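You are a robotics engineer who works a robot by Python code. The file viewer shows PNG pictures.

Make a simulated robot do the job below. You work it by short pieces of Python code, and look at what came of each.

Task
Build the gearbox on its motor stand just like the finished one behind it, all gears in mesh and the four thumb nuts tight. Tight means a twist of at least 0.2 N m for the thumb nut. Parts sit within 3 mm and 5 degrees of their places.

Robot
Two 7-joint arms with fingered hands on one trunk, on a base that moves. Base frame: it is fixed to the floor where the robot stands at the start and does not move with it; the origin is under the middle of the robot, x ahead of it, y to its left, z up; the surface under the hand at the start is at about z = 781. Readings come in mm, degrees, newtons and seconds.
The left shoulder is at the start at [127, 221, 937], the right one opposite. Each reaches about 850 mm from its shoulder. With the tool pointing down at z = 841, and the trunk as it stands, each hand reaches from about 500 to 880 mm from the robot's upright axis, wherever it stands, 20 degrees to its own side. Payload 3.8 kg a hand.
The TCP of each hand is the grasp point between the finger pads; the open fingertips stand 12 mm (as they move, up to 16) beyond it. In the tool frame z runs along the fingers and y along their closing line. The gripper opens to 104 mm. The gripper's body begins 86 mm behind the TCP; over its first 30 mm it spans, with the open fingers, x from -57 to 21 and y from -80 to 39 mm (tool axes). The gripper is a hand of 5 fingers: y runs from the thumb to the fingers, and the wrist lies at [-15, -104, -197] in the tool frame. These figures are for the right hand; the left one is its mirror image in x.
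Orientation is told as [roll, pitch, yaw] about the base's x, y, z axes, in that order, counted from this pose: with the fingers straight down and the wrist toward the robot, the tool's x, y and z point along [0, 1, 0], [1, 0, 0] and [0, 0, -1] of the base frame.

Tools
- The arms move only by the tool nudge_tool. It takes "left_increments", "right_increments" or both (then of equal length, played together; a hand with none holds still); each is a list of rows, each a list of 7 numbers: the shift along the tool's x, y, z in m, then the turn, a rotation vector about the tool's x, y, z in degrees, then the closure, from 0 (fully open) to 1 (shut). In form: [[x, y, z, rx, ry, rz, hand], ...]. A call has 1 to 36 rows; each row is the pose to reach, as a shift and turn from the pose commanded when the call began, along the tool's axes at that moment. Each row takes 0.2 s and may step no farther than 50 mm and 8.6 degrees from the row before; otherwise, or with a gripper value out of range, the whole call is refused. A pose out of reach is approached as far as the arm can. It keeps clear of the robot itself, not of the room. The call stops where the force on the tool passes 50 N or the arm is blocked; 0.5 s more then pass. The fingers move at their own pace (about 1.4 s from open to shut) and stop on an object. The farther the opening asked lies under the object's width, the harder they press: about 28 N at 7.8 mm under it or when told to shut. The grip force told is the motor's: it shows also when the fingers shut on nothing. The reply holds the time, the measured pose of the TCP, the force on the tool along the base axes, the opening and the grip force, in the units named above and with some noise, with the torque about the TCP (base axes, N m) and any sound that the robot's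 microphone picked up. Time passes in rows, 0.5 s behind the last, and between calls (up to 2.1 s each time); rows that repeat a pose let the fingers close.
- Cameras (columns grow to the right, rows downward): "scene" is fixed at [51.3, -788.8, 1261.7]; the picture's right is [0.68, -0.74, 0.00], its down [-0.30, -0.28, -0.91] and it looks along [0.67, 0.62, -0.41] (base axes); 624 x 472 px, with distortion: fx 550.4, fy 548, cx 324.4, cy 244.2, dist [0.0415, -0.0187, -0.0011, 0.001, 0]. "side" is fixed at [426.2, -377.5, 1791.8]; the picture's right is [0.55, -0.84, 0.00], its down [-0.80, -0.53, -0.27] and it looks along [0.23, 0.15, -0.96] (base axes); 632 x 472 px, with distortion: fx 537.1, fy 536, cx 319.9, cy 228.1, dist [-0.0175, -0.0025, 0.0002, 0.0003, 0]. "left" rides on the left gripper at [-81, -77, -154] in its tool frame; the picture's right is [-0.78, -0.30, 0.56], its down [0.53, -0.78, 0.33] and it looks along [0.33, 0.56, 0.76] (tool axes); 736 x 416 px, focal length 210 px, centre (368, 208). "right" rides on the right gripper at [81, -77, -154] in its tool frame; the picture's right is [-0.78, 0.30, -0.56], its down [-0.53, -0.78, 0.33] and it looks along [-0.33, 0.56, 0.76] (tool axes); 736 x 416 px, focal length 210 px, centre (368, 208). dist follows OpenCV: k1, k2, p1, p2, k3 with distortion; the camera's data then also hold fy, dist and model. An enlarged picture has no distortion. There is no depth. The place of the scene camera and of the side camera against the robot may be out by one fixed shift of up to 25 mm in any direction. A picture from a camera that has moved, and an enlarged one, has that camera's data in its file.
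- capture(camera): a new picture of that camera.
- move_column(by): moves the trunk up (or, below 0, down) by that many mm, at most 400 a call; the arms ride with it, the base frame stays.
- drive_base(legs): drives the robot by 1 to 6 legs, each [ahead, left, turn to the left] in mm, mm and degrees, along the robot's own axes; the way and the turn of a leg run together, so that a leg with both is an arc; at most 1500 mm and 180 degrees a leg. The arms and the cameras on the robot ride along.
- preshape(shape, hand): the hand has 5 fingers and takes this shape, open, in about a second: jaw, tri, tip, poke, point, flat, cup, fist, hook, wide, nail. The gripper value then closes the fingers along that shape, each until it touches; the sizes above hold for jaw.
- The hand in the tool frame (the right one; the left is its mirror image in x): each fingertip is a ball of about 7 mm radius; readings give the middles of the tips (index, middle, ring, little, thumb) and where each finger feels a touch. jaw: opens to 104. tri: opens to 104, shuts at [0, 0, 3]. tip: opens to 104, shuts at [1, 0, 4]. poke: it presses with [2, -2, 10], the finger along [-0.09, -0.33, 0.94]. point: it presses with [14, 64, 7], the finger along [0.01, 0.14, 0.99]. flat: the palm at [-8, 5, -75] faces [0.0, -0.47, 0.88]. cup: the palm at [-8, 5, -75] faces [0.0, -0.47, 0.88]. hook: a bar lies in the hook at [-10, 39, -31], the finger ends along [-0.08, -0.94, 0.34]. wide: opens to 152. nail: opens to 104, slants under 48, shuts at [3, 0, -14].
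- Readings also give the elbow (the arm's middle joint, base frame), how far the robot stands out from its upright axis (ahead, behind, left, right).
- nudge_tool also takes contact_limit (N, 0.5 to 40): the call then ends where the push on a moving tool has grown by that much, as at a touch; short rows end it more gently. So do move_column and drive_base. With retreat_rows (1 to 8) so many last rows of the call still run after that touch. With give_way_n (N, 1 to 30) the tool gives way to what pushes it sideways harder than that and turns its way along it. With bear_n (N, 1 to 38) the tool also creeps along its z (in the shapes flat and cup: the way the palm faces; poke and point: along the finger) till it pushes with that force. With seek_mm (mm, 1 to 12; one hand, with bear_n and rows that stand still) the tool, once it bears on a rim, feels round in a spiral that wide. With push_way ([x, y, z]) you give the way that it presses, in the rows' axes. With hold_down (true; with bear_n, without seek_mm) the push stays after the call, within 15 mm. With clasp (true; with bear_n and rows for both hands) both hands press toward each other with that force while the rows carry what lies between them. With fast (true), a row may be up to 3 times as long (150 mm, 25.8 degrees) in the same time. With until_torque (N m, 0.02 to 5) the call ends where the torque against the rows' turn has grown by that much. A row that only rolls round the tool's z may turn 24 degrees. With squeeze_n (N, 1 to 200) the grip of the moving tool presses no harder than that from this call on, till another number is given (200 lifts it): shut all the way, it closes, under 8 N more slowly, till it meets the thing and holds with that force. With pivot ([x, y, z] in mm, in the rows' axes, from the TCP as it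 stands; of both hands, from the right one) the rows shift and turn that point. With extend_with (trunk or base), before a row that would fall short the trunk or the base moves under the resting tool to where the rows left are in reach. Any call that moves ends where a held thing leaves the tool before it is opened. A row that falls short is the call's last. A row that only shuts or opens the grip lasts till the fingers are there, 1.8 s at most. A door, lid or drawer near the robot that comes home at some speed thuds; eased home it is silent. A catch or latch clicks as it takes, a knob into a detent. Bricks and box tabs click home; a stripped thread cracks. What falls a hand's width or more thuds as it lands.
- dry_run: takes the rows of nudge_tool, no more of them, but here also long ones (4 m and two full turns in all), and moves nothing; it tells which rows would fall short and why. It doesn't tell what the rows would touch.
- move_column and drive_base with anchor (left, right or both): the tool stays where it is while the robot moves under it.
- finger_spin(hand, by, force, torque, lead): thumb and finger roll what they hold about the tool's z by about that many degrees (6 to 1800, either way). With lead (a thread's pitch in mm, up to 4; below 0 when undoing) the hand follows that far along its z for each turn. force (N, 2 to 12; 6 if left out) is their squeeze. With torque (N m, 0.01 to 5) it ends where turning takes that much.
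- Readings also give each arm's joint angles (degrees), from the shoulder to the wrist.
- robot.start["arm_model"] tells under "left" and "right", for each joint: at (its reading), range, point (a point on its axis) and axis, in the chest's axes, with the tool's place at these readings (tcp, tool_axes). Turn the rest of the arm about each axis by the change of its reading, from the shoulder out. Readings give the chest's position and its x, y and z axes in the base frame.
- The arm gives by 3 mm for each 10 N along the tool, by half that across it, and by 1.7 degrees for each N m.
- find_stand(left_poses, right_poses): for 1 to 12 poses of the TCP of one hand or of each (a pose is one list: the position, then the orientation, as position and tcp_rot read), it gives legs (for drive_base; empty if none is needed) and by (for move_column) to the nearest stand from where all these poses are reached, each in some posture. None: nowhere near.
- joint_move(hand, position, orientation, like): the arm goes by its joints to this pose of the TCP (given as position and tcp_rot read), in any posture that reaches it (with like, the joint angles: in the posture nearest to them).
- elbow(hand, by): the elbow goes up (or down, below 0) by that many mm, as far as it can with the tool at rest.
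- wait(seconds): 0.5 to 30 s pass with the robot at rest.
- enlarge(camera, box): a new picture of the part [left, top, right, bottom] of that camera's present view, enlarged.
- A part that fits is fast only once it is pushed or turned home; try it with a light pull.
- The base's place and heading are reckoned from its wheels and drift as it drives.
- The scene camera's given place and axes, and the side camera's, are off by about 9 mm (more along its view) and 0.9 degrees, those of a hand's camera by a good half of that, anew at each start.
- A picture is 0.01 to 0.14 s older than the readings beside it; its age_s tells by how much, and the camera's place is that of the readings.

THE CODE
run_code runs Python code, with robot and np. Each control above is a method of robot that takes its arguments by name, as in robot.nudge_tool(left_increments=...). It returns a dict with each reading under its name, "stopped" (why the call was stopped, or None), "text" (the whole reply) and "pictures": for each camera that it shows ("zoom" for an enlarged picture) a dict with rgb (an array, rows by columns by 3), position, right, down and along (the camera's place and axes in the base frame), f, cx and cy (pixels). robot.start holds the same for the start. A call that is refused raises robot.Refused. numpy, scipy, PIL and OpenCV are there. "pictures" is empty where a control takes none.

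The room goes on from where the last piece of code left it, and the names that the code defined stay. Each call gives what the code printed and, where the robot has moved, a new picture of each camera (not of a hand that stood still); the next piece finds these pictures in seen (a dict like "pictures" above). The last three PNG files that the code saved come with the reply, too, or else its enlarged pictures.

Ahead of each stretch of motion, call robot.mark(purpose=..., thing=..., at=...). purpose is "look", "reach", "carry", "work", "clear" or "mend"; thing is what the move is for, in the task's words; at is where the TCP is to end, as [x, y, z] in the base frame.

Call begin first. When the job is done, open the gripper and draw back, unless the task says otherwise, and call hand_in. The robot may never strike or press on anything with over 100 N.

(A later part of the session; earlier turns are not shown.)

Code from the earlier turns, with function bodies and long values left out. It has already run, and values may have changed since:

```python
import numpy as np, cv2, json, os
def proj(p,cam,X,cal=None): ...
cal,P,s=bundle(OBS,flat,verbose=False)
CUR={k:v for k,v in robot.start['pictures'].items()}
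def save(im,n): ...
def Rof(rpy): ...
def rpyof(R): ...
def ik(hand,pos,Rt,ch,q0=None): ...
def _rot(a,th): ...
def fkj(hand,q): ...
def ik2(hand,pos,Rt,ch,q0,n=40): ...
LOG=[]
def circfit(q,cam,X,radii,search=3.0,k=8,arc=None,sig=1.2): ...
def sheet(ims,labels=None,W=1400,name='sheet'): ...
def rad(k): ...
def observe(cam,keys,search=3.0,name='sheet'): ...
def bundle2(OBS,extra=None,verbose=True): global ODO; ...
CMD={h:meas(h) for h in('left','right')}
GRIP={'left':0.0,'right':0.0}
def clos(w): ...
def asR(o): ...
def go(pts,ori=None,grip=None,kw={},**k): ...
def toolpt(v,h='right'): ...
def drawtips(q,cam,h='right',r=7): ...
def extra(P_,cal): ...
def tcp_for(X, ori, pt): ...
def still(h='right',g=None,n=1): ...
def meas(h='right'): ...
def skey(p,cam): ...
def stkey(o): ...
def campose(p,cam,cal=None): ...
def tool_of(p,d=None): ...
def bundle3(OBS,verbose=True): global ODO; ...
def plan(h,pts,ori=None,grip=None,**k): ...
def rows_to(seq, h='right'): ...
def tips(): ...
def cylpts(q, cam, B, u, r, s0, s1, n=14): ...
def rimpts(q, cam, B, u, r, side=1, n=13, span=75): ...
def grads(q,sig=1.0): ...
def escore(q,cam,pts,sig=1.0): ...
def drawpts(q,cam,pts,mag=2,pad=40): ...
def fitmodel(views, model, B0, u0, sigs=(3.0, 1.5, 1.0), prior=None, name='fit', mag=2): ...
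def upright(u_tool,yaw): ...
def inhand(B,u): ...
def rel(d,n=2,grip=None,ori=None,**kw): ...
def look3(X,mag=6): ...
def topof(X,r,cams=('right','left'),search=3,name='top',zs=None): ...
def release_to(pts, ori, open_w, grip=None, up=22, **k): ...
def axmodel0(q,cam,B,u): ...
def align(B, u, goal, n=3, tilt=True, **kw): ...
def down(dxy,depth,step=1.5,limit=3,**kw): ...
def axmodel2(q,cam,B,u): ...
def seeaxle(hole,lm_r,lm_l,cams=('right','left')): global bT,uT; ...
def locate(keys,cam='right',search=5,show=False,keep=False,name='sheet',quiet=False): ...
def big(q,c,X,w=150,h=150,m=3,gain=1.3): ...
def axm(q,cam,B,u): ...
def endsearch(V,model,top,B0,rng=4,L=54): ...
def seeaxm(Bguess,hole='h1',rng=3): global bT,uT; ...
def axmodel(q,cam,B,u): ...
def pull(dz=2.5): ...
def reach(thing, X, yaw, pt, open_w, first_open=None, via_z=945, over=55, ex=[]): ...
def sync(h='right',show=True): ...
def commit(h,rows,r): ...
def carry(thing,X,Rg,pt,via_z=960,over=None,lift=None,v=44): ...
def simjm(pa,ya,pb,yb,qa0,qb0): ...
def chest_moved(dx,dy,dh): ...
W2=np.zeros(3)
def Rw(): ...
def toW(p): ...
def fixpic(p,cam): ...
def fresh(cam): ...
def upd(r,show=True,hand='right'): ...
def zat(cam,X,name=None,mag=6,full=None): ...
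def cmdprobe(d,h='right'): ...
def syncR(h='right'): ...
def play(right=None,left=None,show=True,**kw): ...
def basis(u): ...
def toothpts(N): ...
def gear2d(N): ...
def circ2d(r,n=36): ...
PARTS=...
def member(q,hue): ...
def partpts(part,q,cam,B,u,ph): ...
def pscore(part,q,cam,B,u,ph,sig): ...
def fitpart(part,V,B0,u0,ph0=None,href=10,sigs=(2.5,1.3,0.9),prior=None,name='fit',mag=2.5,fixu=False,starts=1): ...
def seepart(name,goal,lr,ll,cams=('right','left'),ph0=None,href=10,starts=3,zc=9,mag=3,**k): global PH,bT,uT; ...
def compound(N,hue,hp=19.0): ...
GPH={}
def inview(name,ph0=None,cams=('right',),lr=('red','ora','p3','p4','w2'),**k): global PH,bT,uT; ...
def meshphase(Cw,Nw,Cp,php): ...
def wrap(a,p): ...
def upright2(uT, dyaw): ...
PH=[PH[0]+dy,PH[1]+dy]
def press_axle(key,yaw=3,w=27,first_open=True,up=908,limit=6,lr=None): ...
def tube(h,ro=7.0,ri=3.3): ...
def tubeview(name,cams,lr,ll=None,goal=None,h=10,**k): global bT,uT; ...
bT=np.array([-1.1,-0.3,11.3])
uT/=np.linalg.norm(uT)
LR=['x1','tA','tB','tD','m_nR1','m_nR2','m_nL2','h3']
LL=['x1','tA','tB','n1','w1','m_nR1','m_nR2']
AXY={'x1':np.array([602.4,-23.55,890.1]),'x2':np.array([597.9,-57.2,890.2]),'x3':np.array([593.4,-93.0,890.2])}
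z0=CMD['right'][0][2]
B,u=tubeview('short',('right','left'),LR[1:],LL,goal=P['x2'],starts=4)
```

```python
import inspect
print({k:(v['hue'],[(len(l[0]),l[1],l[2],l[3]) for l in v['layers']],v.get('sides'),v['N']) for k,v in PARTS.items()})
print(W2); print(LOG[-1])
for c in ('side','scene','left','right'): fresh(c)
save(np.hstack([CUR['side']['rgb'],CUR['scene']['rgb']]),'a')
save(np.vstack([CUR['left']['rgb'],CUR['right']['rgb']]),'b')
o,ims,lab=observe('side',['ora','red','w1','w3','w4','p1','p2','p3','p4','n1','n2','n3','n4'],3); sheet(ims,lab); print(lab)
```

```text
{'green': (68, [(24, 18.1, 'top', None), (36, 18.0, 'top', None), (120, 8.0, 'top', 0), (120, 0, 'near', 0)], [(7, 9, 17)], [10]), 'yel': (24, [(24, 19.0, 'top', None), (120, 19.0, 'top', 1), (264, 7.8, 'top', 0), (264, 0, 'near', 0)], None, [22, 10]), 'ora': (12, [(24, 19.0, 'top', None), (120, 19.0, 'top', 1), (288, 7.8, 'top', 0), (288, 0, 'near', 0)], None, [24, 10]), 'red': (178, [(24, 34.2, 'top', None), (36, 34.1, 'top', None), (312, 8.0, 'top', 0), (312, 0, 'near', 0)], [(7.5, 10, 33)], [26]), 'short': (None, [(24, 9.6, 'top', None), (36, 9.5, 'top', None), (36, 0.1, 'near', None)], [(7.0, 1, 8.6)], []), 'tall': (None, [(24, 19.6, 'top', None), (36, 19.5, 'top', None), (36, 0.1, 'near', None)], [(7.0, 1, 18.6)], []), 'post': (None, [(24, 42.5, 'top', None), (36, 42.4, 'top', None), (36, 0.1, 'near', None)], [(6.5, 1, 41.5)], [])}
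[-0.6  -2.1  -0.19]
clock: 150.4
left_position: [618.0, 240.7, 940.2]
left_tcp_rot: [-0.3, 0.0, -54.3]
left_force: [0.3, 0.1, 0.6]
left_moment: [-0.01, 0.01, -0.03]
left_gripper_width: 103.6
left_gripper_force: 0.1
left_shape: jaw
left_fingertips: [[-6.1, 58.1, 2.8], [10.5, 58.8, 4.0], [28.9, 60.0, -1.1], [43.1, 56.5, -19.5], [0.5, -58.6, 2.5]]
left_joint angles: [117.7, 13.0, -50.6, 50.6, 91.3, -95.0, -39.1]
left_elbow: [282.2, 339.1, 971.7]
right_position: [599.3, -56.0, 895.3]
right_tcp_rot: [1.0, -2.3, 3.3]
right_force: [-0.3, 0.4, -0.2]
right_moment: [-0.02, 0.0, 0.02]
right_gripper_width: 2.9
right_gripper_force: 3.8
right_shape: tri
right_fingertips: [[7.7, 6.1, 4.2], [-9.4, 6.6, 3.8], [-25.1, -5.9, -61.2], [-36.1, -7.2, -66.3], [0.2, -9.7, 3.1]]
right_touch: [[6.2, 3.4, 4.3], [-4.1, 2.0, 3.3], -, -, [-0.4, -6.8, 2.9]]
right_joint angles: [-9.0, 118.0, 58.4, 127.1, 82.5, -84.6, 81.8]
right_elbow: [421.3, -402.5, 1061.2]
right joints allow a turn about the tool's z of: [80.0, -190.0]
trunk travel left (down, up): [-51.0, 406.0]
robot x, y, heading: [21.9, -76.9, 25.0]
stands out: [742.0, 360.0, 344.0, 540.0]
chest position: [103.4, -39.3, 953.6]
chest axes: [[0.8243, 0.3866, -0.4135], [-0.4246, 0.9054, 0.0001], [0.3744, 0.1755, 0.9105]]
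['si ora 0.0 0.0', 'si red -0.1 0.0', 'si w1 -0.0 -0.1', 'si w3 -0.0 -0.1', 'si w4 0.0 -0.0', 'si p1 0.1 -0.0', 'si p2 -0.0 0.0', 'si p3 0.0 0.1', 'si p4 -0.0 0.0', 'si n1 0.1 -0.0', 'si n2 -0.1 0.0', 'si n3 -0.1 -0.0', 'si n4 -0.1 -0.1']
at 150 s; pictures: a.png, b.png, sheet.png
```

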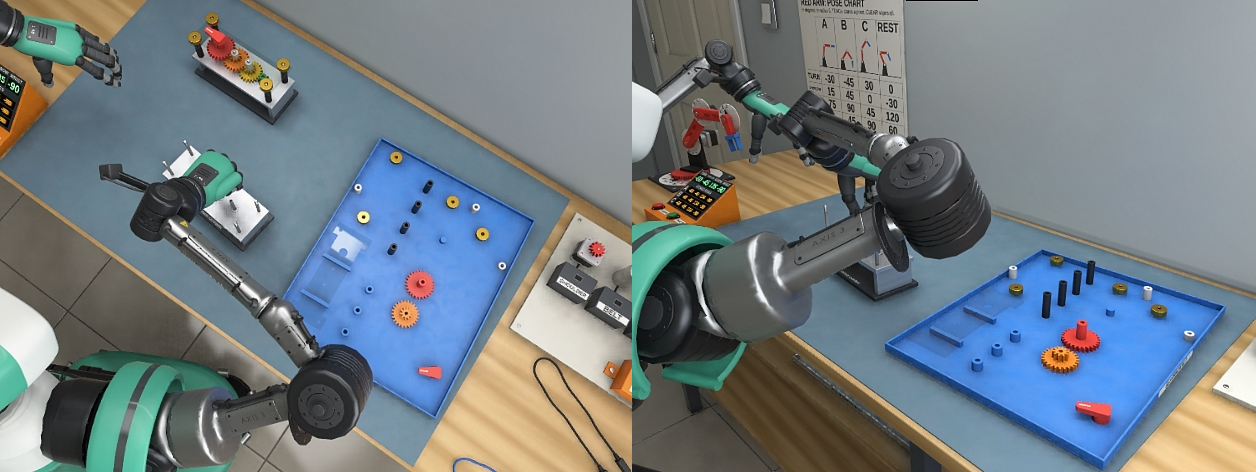

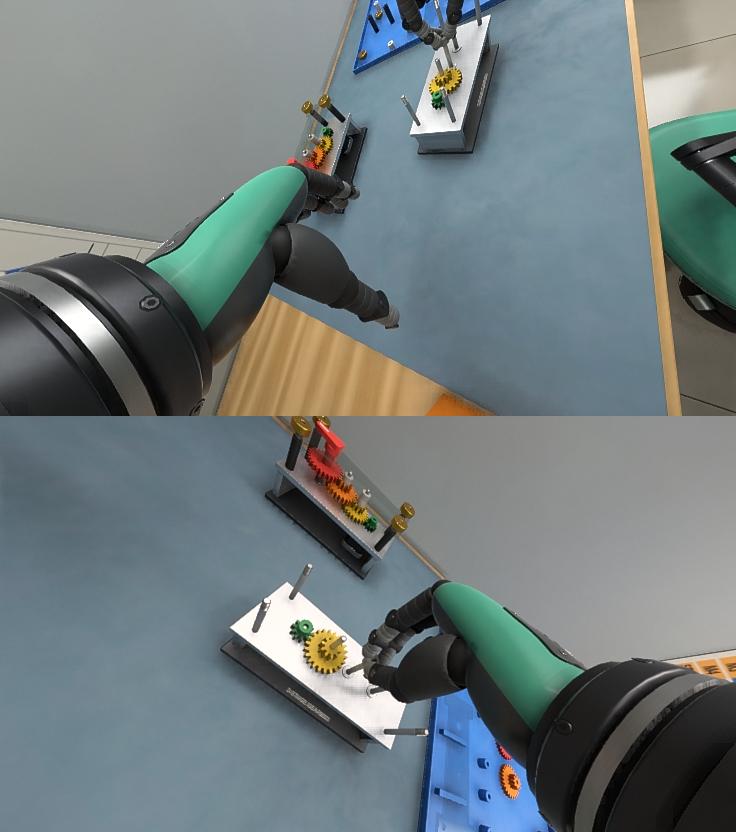

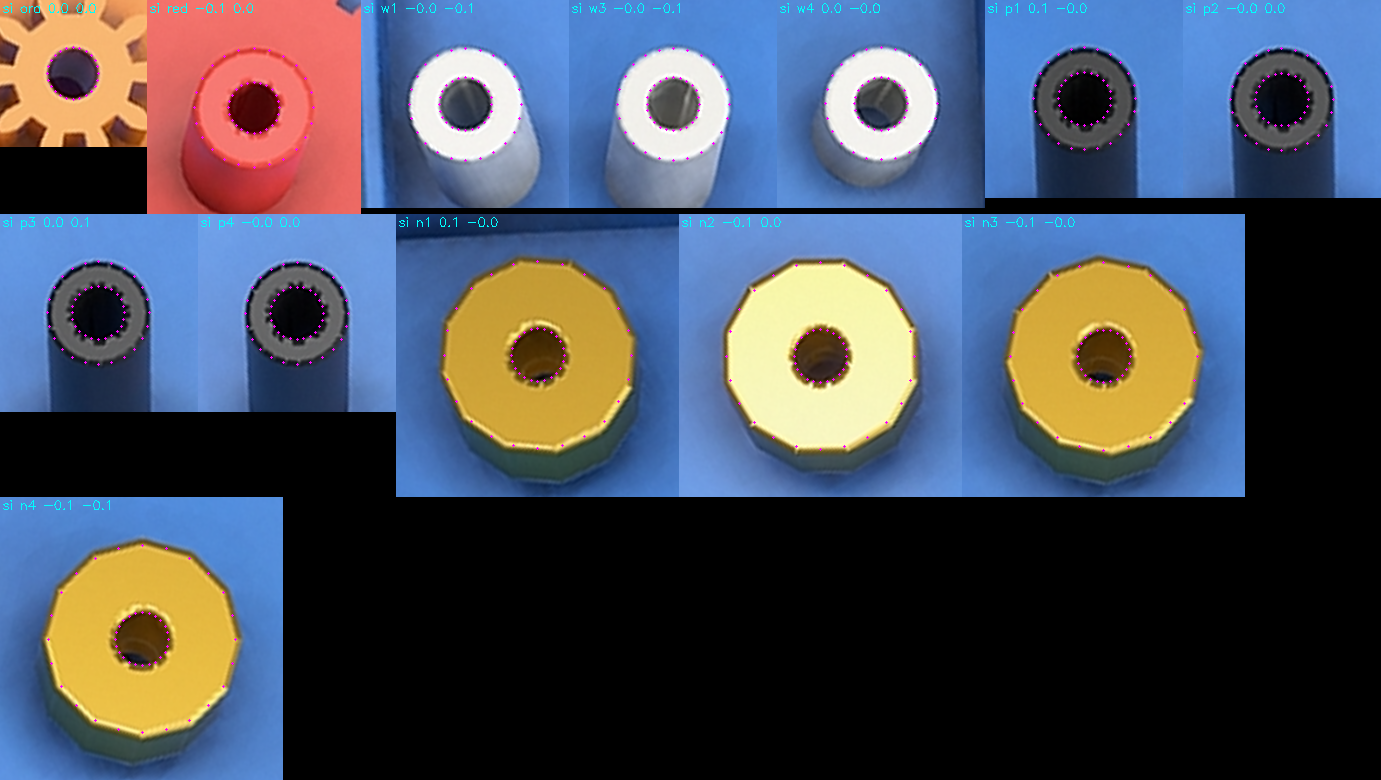

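```python
robot.mark(purpose='clear',thing='short spacer',at=[598.9,-58.0,895.5])
r=play(right=still(g=clos(24))); tips()
look3([597.9,-57.2,865])
```

```text
t=151.9 stop:  | pos [599.0, -57.9, 895.5] rot [1.0, -2.3, np.float64(3.11)] F [0.4, 0.7, -0.5] M [-0.02, -0.04, 0.01] w 24.3 gf 0.0
tips [[7.9, 19.9, 4.2], [-9.1, 18.2, 4.1], [0.3, -20.3, 3.3]] ['right_mean force: [-0.05, 0.05, 0.28]']
at 152 s; pictures: scene, right, side, look.png
```

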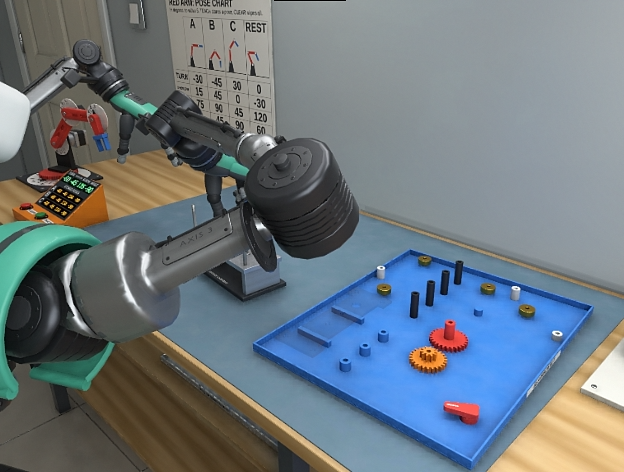

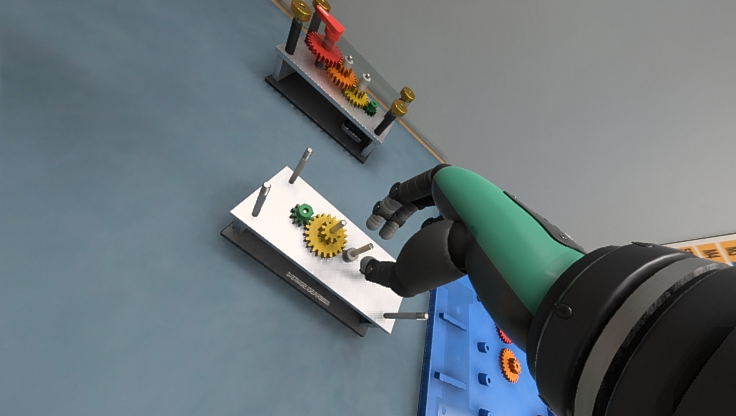

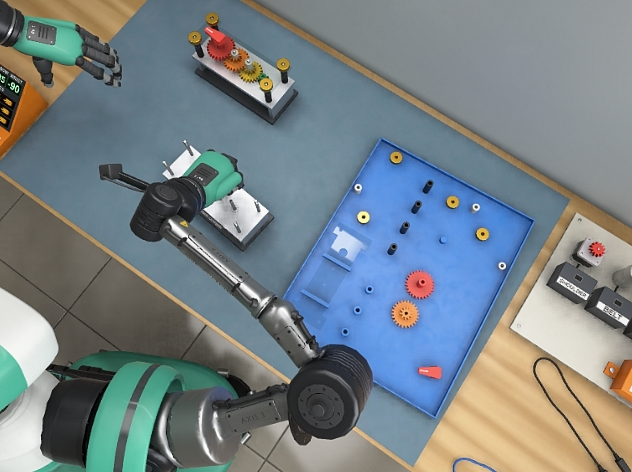

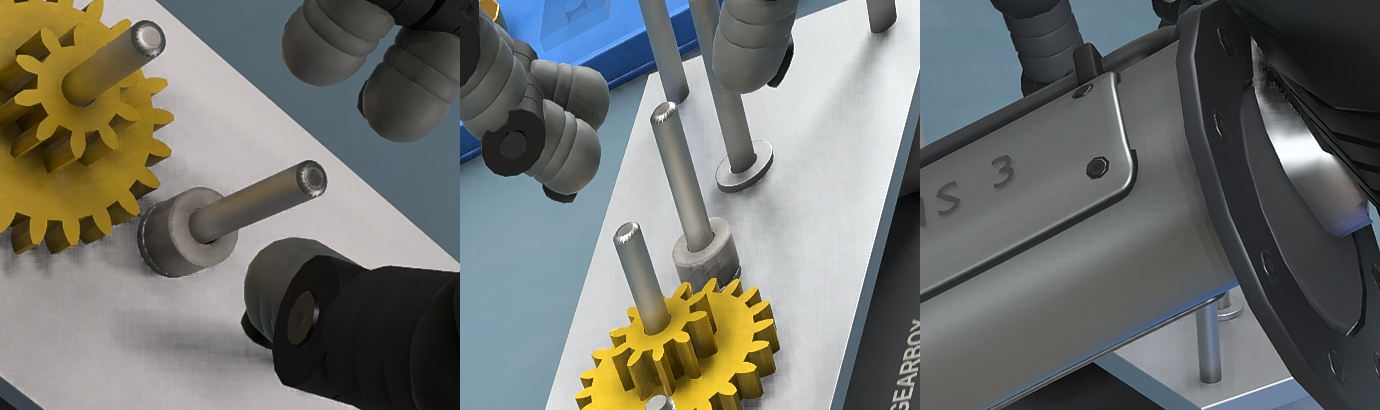

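```python
import linecache
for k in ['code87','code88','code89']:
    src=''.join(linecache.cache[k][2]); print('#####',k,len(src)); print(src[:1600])
locate(LR); locate(LL,cam='left',search=3)
V=[(zat(c,P['h1']+[0,0,10]),c) for c in('right','left')]
By,uy,phy=fitpart(PARTS['yel'],V,P['h1'],[0,0,1.],[3.95,25.5],starts=2,mag=2,fixu=True); print(By-P['h1'],phy)
print('want orange wheel phase',meshphase(P['h2'],24,By,phy[1]))
for k in('x1','x2','x3'): print(k,topof(P[k],[1.9],search=2))
print([l for t in LOG for l in t.split('\n') if 'right_touch' in l][-14:])
```

```text
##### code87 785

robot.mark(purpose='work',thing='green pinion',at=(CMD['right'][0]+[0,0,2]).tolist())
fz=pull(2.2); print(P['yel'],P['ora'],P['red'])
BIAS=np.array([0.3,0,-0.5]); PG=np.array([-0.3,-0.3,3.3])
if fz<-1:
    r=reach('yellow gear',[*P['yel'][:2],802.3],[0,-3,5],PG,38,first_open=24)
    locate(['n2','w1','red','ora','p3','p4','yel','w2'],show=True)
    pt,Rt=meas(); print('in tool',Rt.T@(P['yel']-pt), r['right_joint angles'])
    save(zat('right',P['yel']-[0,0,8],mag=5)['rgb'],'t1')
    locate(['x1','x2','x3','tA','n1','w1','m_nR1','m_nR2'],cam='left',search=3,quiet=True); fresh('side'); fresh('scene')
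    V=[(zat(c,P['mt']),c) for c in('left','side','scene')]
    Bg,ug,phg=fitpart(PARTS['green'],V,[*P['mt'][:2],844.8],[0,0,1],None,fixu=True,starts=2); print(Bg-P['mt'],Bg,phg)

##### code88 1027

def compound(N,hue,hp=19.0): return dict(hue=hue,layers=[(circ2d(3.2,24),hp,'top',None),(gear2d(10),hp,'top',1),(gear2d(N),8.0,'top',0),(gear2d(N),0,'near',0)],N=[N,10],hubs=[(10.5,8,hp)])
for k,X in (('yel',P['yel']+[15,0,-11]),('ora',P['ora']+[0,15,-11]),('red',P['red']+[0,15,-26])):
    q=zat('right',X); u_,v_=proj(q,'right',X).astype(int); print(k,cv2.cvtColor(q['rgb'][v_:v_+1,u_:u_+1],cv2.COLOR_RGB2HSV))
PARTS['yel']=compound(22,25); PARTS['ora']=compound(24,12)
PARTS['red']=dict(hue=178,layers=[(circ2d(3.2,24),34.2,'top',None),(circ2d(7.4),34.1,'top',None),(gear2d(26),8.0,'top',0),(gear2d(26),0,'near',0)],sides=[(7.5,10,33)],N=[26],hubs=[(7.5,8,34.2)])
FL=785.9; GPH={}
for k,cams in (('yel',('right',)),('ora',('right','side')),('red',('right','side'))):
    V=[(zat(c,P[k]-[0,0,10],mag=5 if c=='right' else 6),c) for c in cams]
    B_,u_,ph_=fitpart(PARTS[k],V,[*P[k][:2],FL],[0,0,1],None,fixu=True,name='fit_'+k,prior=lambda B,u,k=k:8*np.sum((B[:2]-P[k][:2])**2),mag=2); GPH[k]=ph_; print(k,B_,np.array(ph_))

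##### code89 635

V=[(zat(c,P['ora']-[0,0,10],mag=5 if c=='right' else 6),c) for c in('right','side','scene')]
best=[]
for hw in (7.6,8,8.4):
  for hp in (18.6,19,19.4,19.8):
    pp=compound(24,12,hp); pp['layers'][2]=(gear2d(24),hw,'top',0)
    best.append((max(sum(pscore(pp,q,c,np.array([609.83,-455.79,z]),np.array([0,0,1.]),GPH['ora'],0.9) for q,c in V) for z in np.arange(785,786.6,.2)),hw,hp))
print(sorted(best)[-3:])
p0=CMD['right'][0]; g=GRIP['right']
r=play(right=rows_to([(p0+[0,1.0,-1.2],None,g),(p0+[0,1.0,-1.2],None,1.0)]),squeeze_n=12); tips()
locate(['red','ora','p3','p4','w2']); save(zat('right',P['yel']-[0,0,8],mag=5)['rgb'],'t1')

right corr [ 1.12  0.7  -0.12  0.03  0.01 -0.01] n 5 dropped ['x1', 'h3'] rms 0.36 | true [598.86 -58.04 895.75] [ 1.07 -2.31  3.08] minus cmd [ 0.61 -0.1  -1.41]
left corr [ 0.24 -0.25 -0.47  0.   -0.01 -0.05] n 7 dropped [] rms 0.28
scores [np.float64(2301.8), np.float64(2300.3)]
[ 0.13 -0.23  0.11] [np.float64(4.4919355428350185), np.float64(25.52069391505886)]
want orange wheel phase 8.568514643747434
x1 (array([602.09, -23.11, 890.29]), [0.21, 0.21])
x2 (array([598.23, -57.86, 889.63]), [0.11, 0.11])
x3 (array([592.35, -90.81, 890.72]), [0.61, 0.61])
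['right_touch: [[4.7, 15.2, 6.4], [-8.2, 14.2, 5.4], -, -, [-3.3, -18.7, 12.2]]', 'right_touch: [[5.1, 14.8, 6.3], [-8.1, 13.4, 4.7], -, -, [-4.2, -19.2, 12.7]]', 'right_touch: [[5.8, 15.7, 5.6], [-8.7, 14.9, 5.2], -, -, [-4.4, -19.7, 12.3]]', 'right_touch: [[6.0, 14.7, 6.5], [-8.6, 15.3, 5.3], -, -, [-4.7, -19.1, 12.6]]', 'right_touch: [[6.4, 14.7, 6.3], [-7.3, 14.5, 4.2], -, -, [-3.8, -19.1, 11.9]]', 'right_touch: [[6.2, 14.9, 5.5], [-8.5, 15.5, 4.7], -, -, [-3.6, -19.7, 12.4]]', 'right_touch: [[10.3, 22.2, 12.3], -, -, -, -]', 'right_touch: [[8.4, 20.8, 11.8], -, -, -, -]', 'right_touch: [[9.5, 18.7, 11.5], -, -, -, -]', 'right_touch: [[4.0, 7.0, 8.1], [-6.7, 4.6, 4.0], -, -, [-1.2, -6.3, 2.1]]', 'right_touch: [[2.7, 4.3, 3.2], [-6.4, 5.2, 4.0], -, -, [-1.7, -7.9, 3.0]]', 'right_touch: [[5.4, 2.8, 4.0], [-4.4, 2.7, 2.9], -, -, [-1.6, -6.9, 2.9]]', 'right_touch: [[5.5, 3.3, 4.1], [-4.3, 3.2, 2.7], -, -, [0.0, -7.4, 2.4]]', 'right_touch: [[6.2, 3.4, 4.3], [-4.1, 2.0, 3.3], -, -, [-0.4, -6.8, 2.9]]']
at 152 s; pictures: fit.png, top.png
```

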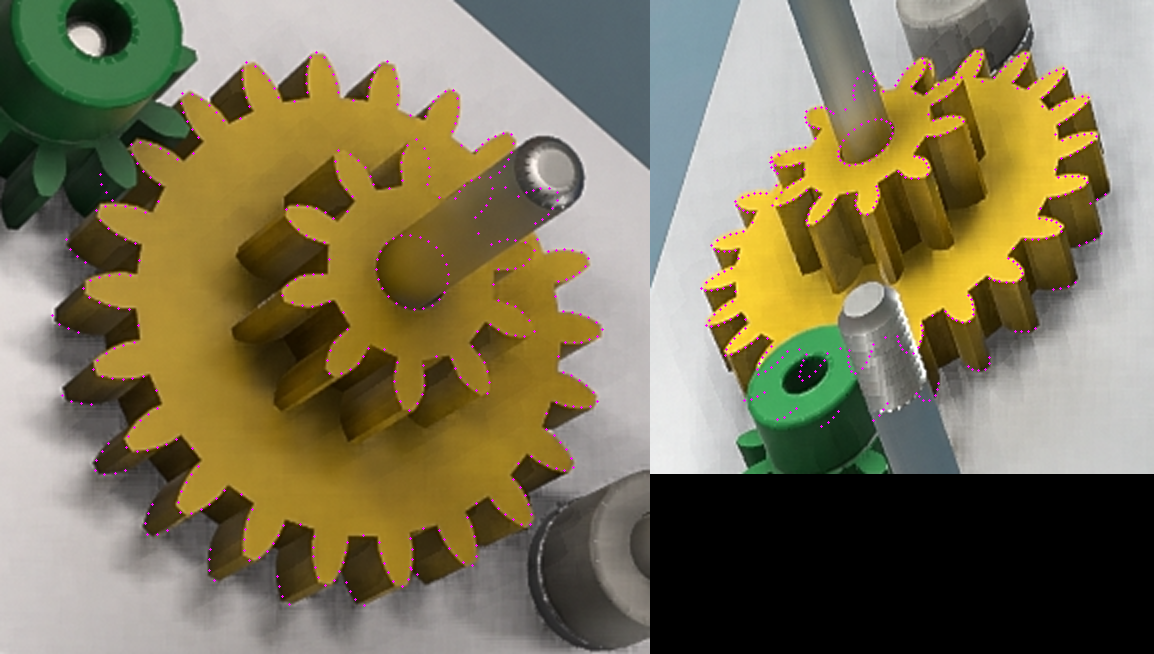

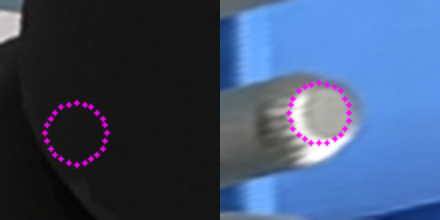

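```python
BIAS=np.array([0.4,-0.6,-0.3]); PG=np.array([-0.8,4.0,3.3])
r=reach('orange gear',[*P['ora'][:2],802.9],[0,-3,2],PG,42)
locate(['n2','w1','red','ora','p3','p4'],show=True)
pt,Rt=meas(); print('in tool',Rt.T@(P['ora']-pt), r['right_joint angles'])
save(zat('right',P['ora']-[0,0,8],mag=5)['rgb'],'t1')
```

```text
t=155.8 stop:  | pos [605.6, -454.2, 805.2] rot [-0.2, -2.9, np.float64(2.01)] F [0.1, 1.0, 0.0] M [0.0, -0.02, 0.02] w 41.5 gf 0.0
tips [[7.8, 27.6, 3.8], [-8.5, 28.0, 4.8], [-0.8, -28.0, 3.9]] []
elbow [264.4, -459.6, 764.8]
right corr [-1.17 -0.2   0.03  0.07  0.01 -0.04] n 5 dropped ['red'] rms 0.28 | true [ 606.6  -454.47  805.11] [ 0.02 -2.9   1.95] minus cmd [ 1.52  0.13 -1.18]
in tool [-1.48  3.01  0.3 ] [-0.6, 44.8, 73.0, 119.0, 60.4, -97.6, 0.6]
at 156 s; pictures: scene, right, side, sheet.png, t1.png
```

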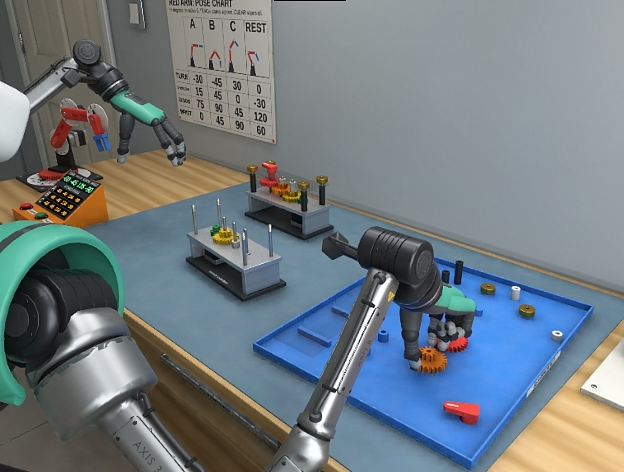

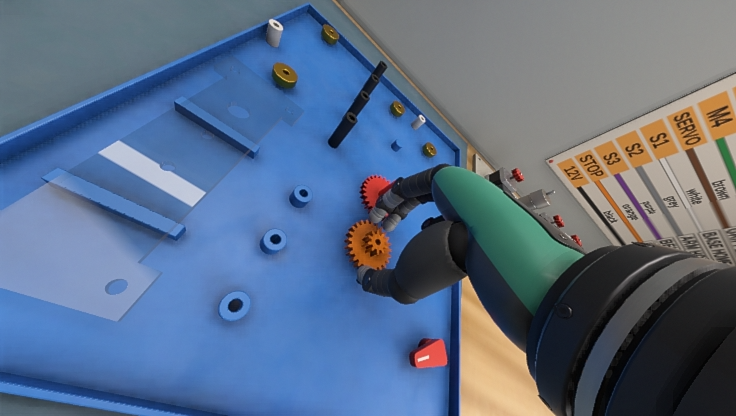

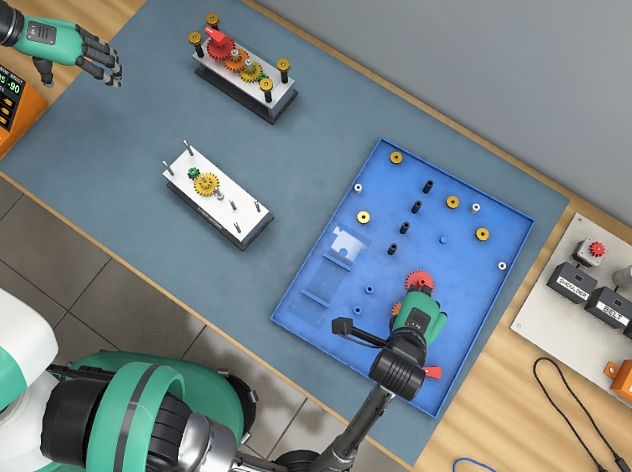

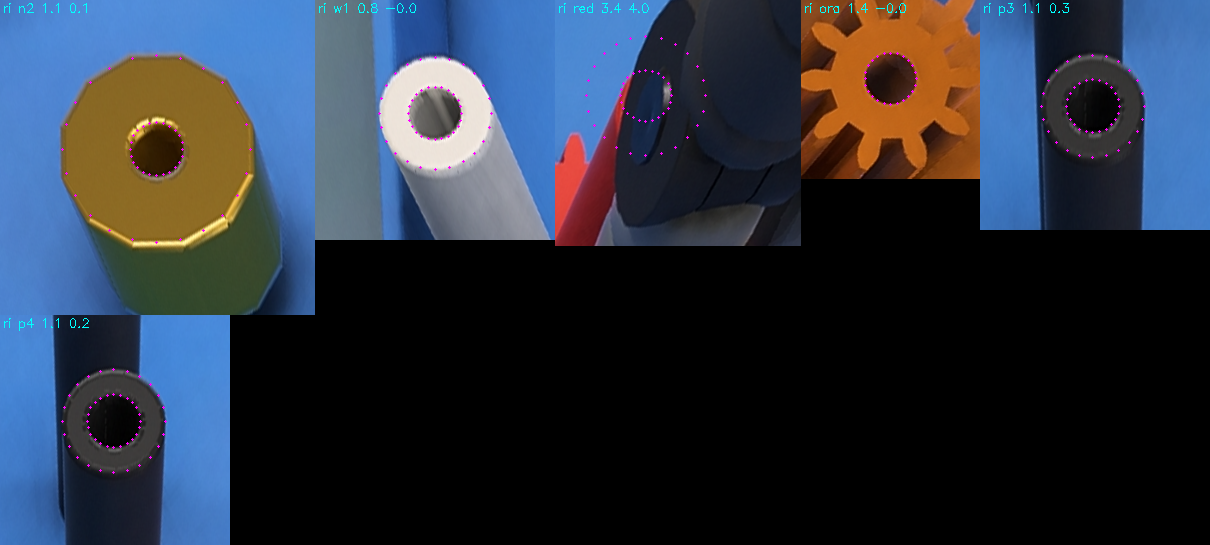

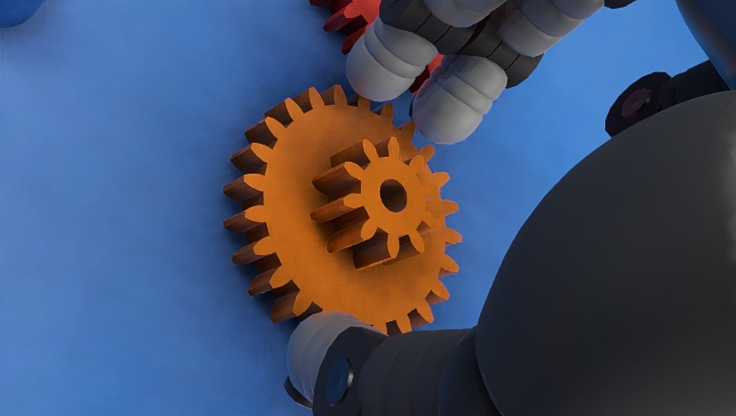

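```python
p0=CMD['right'][0]; g=GRIP['right']
r=play(right=rows_to([(p0+[-0.9,-0.7,0.0],None,g),(p0+[-0.9,-0.7,0.0],None,1.0)]),squeeze_n=12); tips()
robot.mark(purpose='carry',thing='orange gear',at=[594,-57,912])
r=go([CMD['right'][0]+[0,0,14]],v=8,acc=4); tips()
bT=np.array([-0.8,4.0,19.6]); uT=Rof([0,-3,2]).T@[0,0,1.]
B,u=inview('ora',GPH['ora'],cams=('right','scene'),lr=('n2','w1','p3','p4','p2'),starts=2)
```

```text
t=157.7 stop:  | pos [605.0, -454.8, 805.9] rot [-0.1, -2.9, np.float64(2.01)] F [-0.7, -0.4, -0.3] M [0.03, -0.02, 0.0] w 19.0 gf 8.2
tips [[9.0, 14.4, 3.1], [-9.1, 13.0, 2.9], [1.5, -16.4, 1.2]] ['right_touch: [[4.1, 11.7, 3.0], [-5.1, 10.6, 2.7], -, -, [0.5, -11.0, 1.7]]']
t=159.1 stop:  | pos [604.8, -455.6, 820.7] rot [-0.1, -2.9, np.float64(2.01)] F [1.0, 0.4, -0.1] M [0.01, -0.04, 0.0] w 16.4 gf 8.4
tips [[8.1, 14.3, 3.5], [-9.1, 13.0, 2.9], [-0.7, -16.3, 2.2]] ['right_touch: [[4.7, 11.3, 3.8], [-4.7, 11.1, 4.0], -, -, [-0.3, -10.9, 4.2]]']
scores [np.float64(1814.5), np.float64(1262.8)]
B [ 604.77 -455.97  800.36] u [ 3.25  1.37 99.94] phase [ 2.04 18.26] tool [-0.12 -1.39 20.26] [  1.23   8.52 -99.63]
at 159 s; pictures: scene, right, side, fit.png
```

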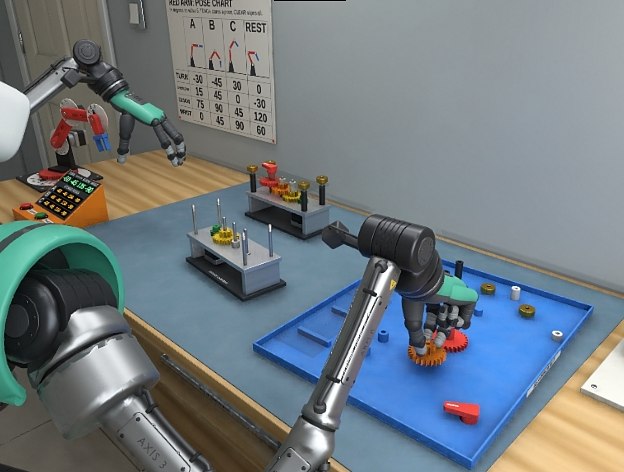

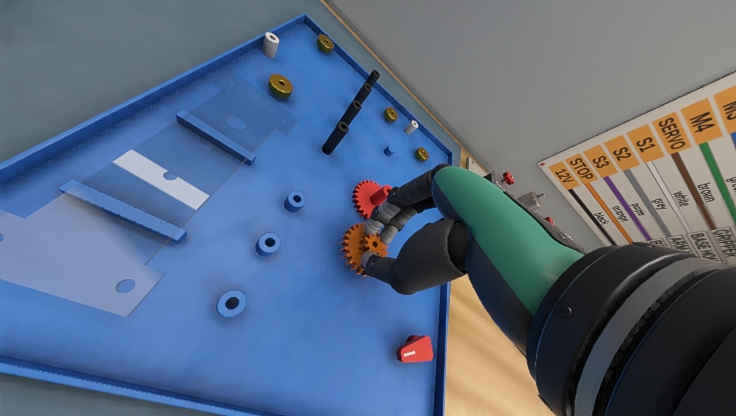

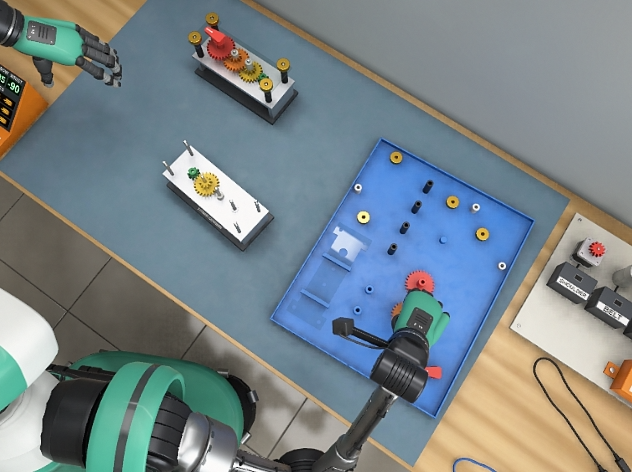

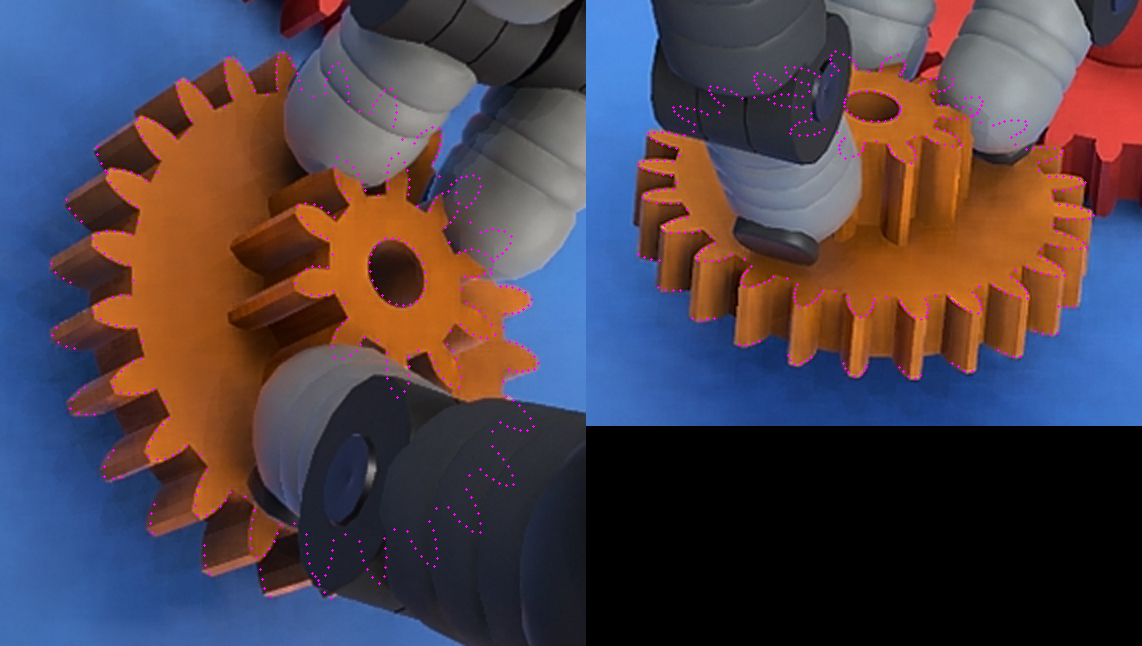

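```python
want=meshphase(P['h2'],24,P['h1'],25.5); dy=wrap(want-PH[0],15); print(want,dy)
BIAS=np.array([0.7,-0.1,-1.0]); Rg=upright2(uT,dy); PH=[PH[0]+dy,PH[1]+dy]; print(rpyof(Rg))
r=carry('orange gear',[*P['x2'][:2],890.2+3.5],Rg,bT,via_z=952,lift=905,v=40)
LR=['tA','tB','tD','m_nR1','m_nR2','m_nL2','x1']; LL=['x1','tA','tB','n1','w1','m_nR1','m_nR2']
if r: B,u=seepart('ora',P['x2'],LR,LL,ph0=PH,starts=2,mag=2)
```

```text
8.958133131562008 6.913441405978238
[ 0.71 -4.89  8.86]
t=162.8 stop:  | pos [598.5, -58.3, 915.1] rot [0.5, -4.7, np.float64(8.81)] F [0.8, -0.2, -0.2] M [0.02, 0.01, 0.02] w 16.0 gf 12.0
tips [[9.9, 12.3, 4.1], [-9.1, 13.0, 2.9], [1.1, -15.0, 2.8]] ['right_touch: [[7.7, 11.2, 3.5], [-6.2, 10.2, 3.1], -, -, [0.5, -9.8, 3.2]]']
right corr [-0.04 -0.44  0.57  0.05  0.01 -0.  ] n 6 dropped ['x1'] rms 0.41 | true [598.15 -58.11 914.47] [ 0.57 -4.79  8.74] minus cmd [ 1.27 -0.82 -0.53]
scores [np.float64(1942.4), np.float64(1942.4)]
bottom minus goal [1.13 0.52 4.84] u [-2.23 -3.97 99.9 ] phase [ 8.49 25.02] tool [ 1.08 -0.54 19.47] [-0.03  0.06 -1.  ]
at 163 s; pictures: scene, right, side, fit.png
```

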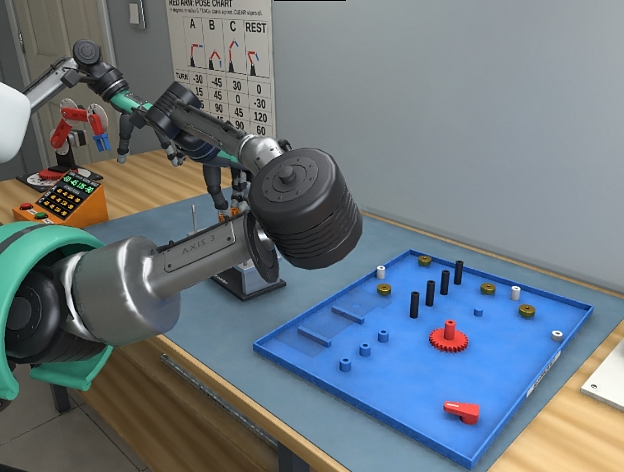

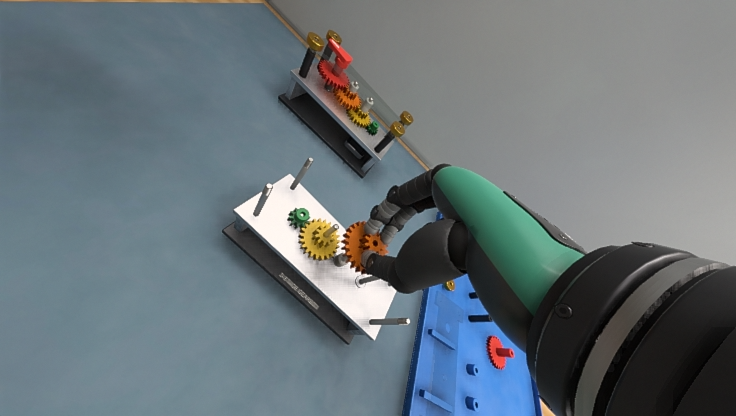

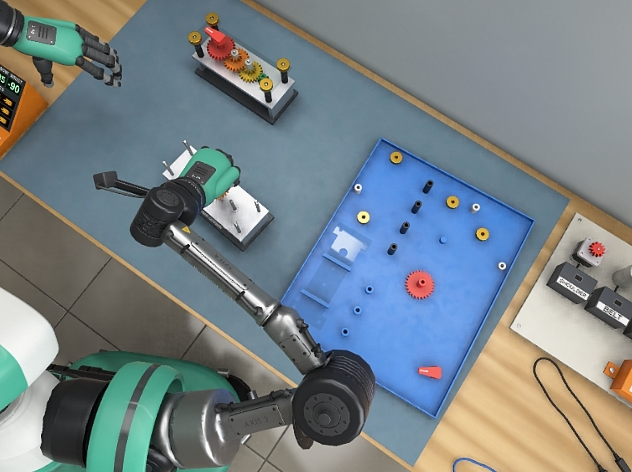

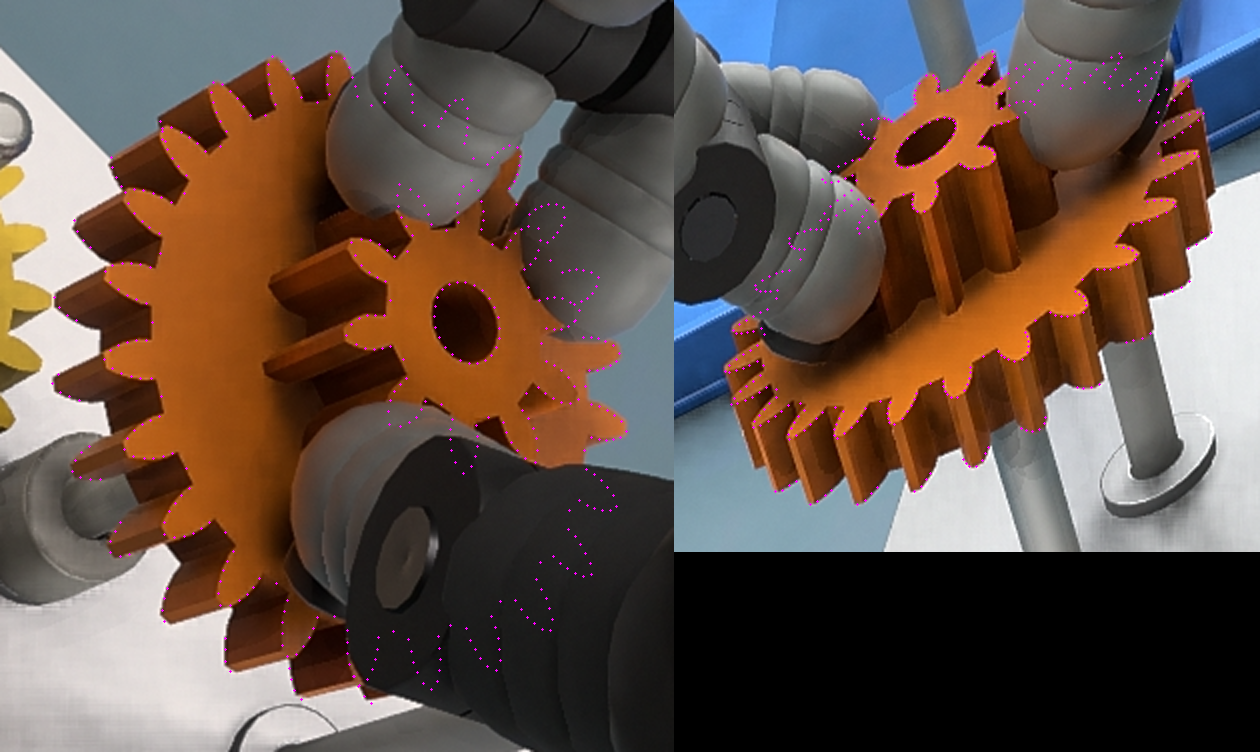

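```python
P['x2']=np.array([598.0,-57.35,890.1])
r=align(B,u,P['x2']+[0,0,1.5],n=3); tips()
B,u=seepart('ora',P['x2'],LR[:-1],LL,ph0=PH,starts=1,mag=2)
# the axle's shaft in the left picture, for a direct comparison
q=zat('left',P['x2']-[0,0,8]); im=q['rgb'].copy()
C=campose(q,'left')[0]; d=P['x2']-C; s=np.cross(d,[0,0,1.]); s/=np.linalg.norm(s)
for z in np.arange(856,890,2.):
    for e in(-3,3):
        a=proj(q,'left',np.array([*P['x2'][:2],z])+s*e); cv2.circle(im,(int(round(a[0])),int(round(a[1]))),0,(255,0,255),-1)
save(cv2.resize(im[100:400,220:560],None,fx=3,fy=3,interpolation=cv2.INTER_CUBIC),'t1')
```

```text
t=163.8 stop:  | pos [596.5, -58.6, 911.5] rot [-1.1, -3.1, np.float64(8.91)] F [0.8, -0.4, -0.4] M [0.02, 0.01, -0.02] w 16.1 gf 11.9
tips [[9.9, 12.3, 4.1], [-9.1, 13.0, 2.9], [1.1, -15.0, 2.8]] ['right_touch: [[7.3, 10.6, 3.2], [-6.1, 9.0, 3.3], -, -, [0.7, -10.6, 3.1]]']
right corr [ 0.17  0.95  0.1   0.2  -0.08 -0.03] n 6 dropped [] rms 0.45 | true [597.15 -57.14 911.43] [-1.02 -3.21  8.83] minus cmd [ 0.86  0.04 -0.19]
bottom minus goal [-0.45  1.01  1.68] u [ 0.77 -0.87 99.99] phase [ 8.16 24.29] tool [ 1.07 -0.58 19.63] [-0.03  0.06 -1.  ]
at 164 s; pictures: scene, right, side, fit.png, t1.png
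```

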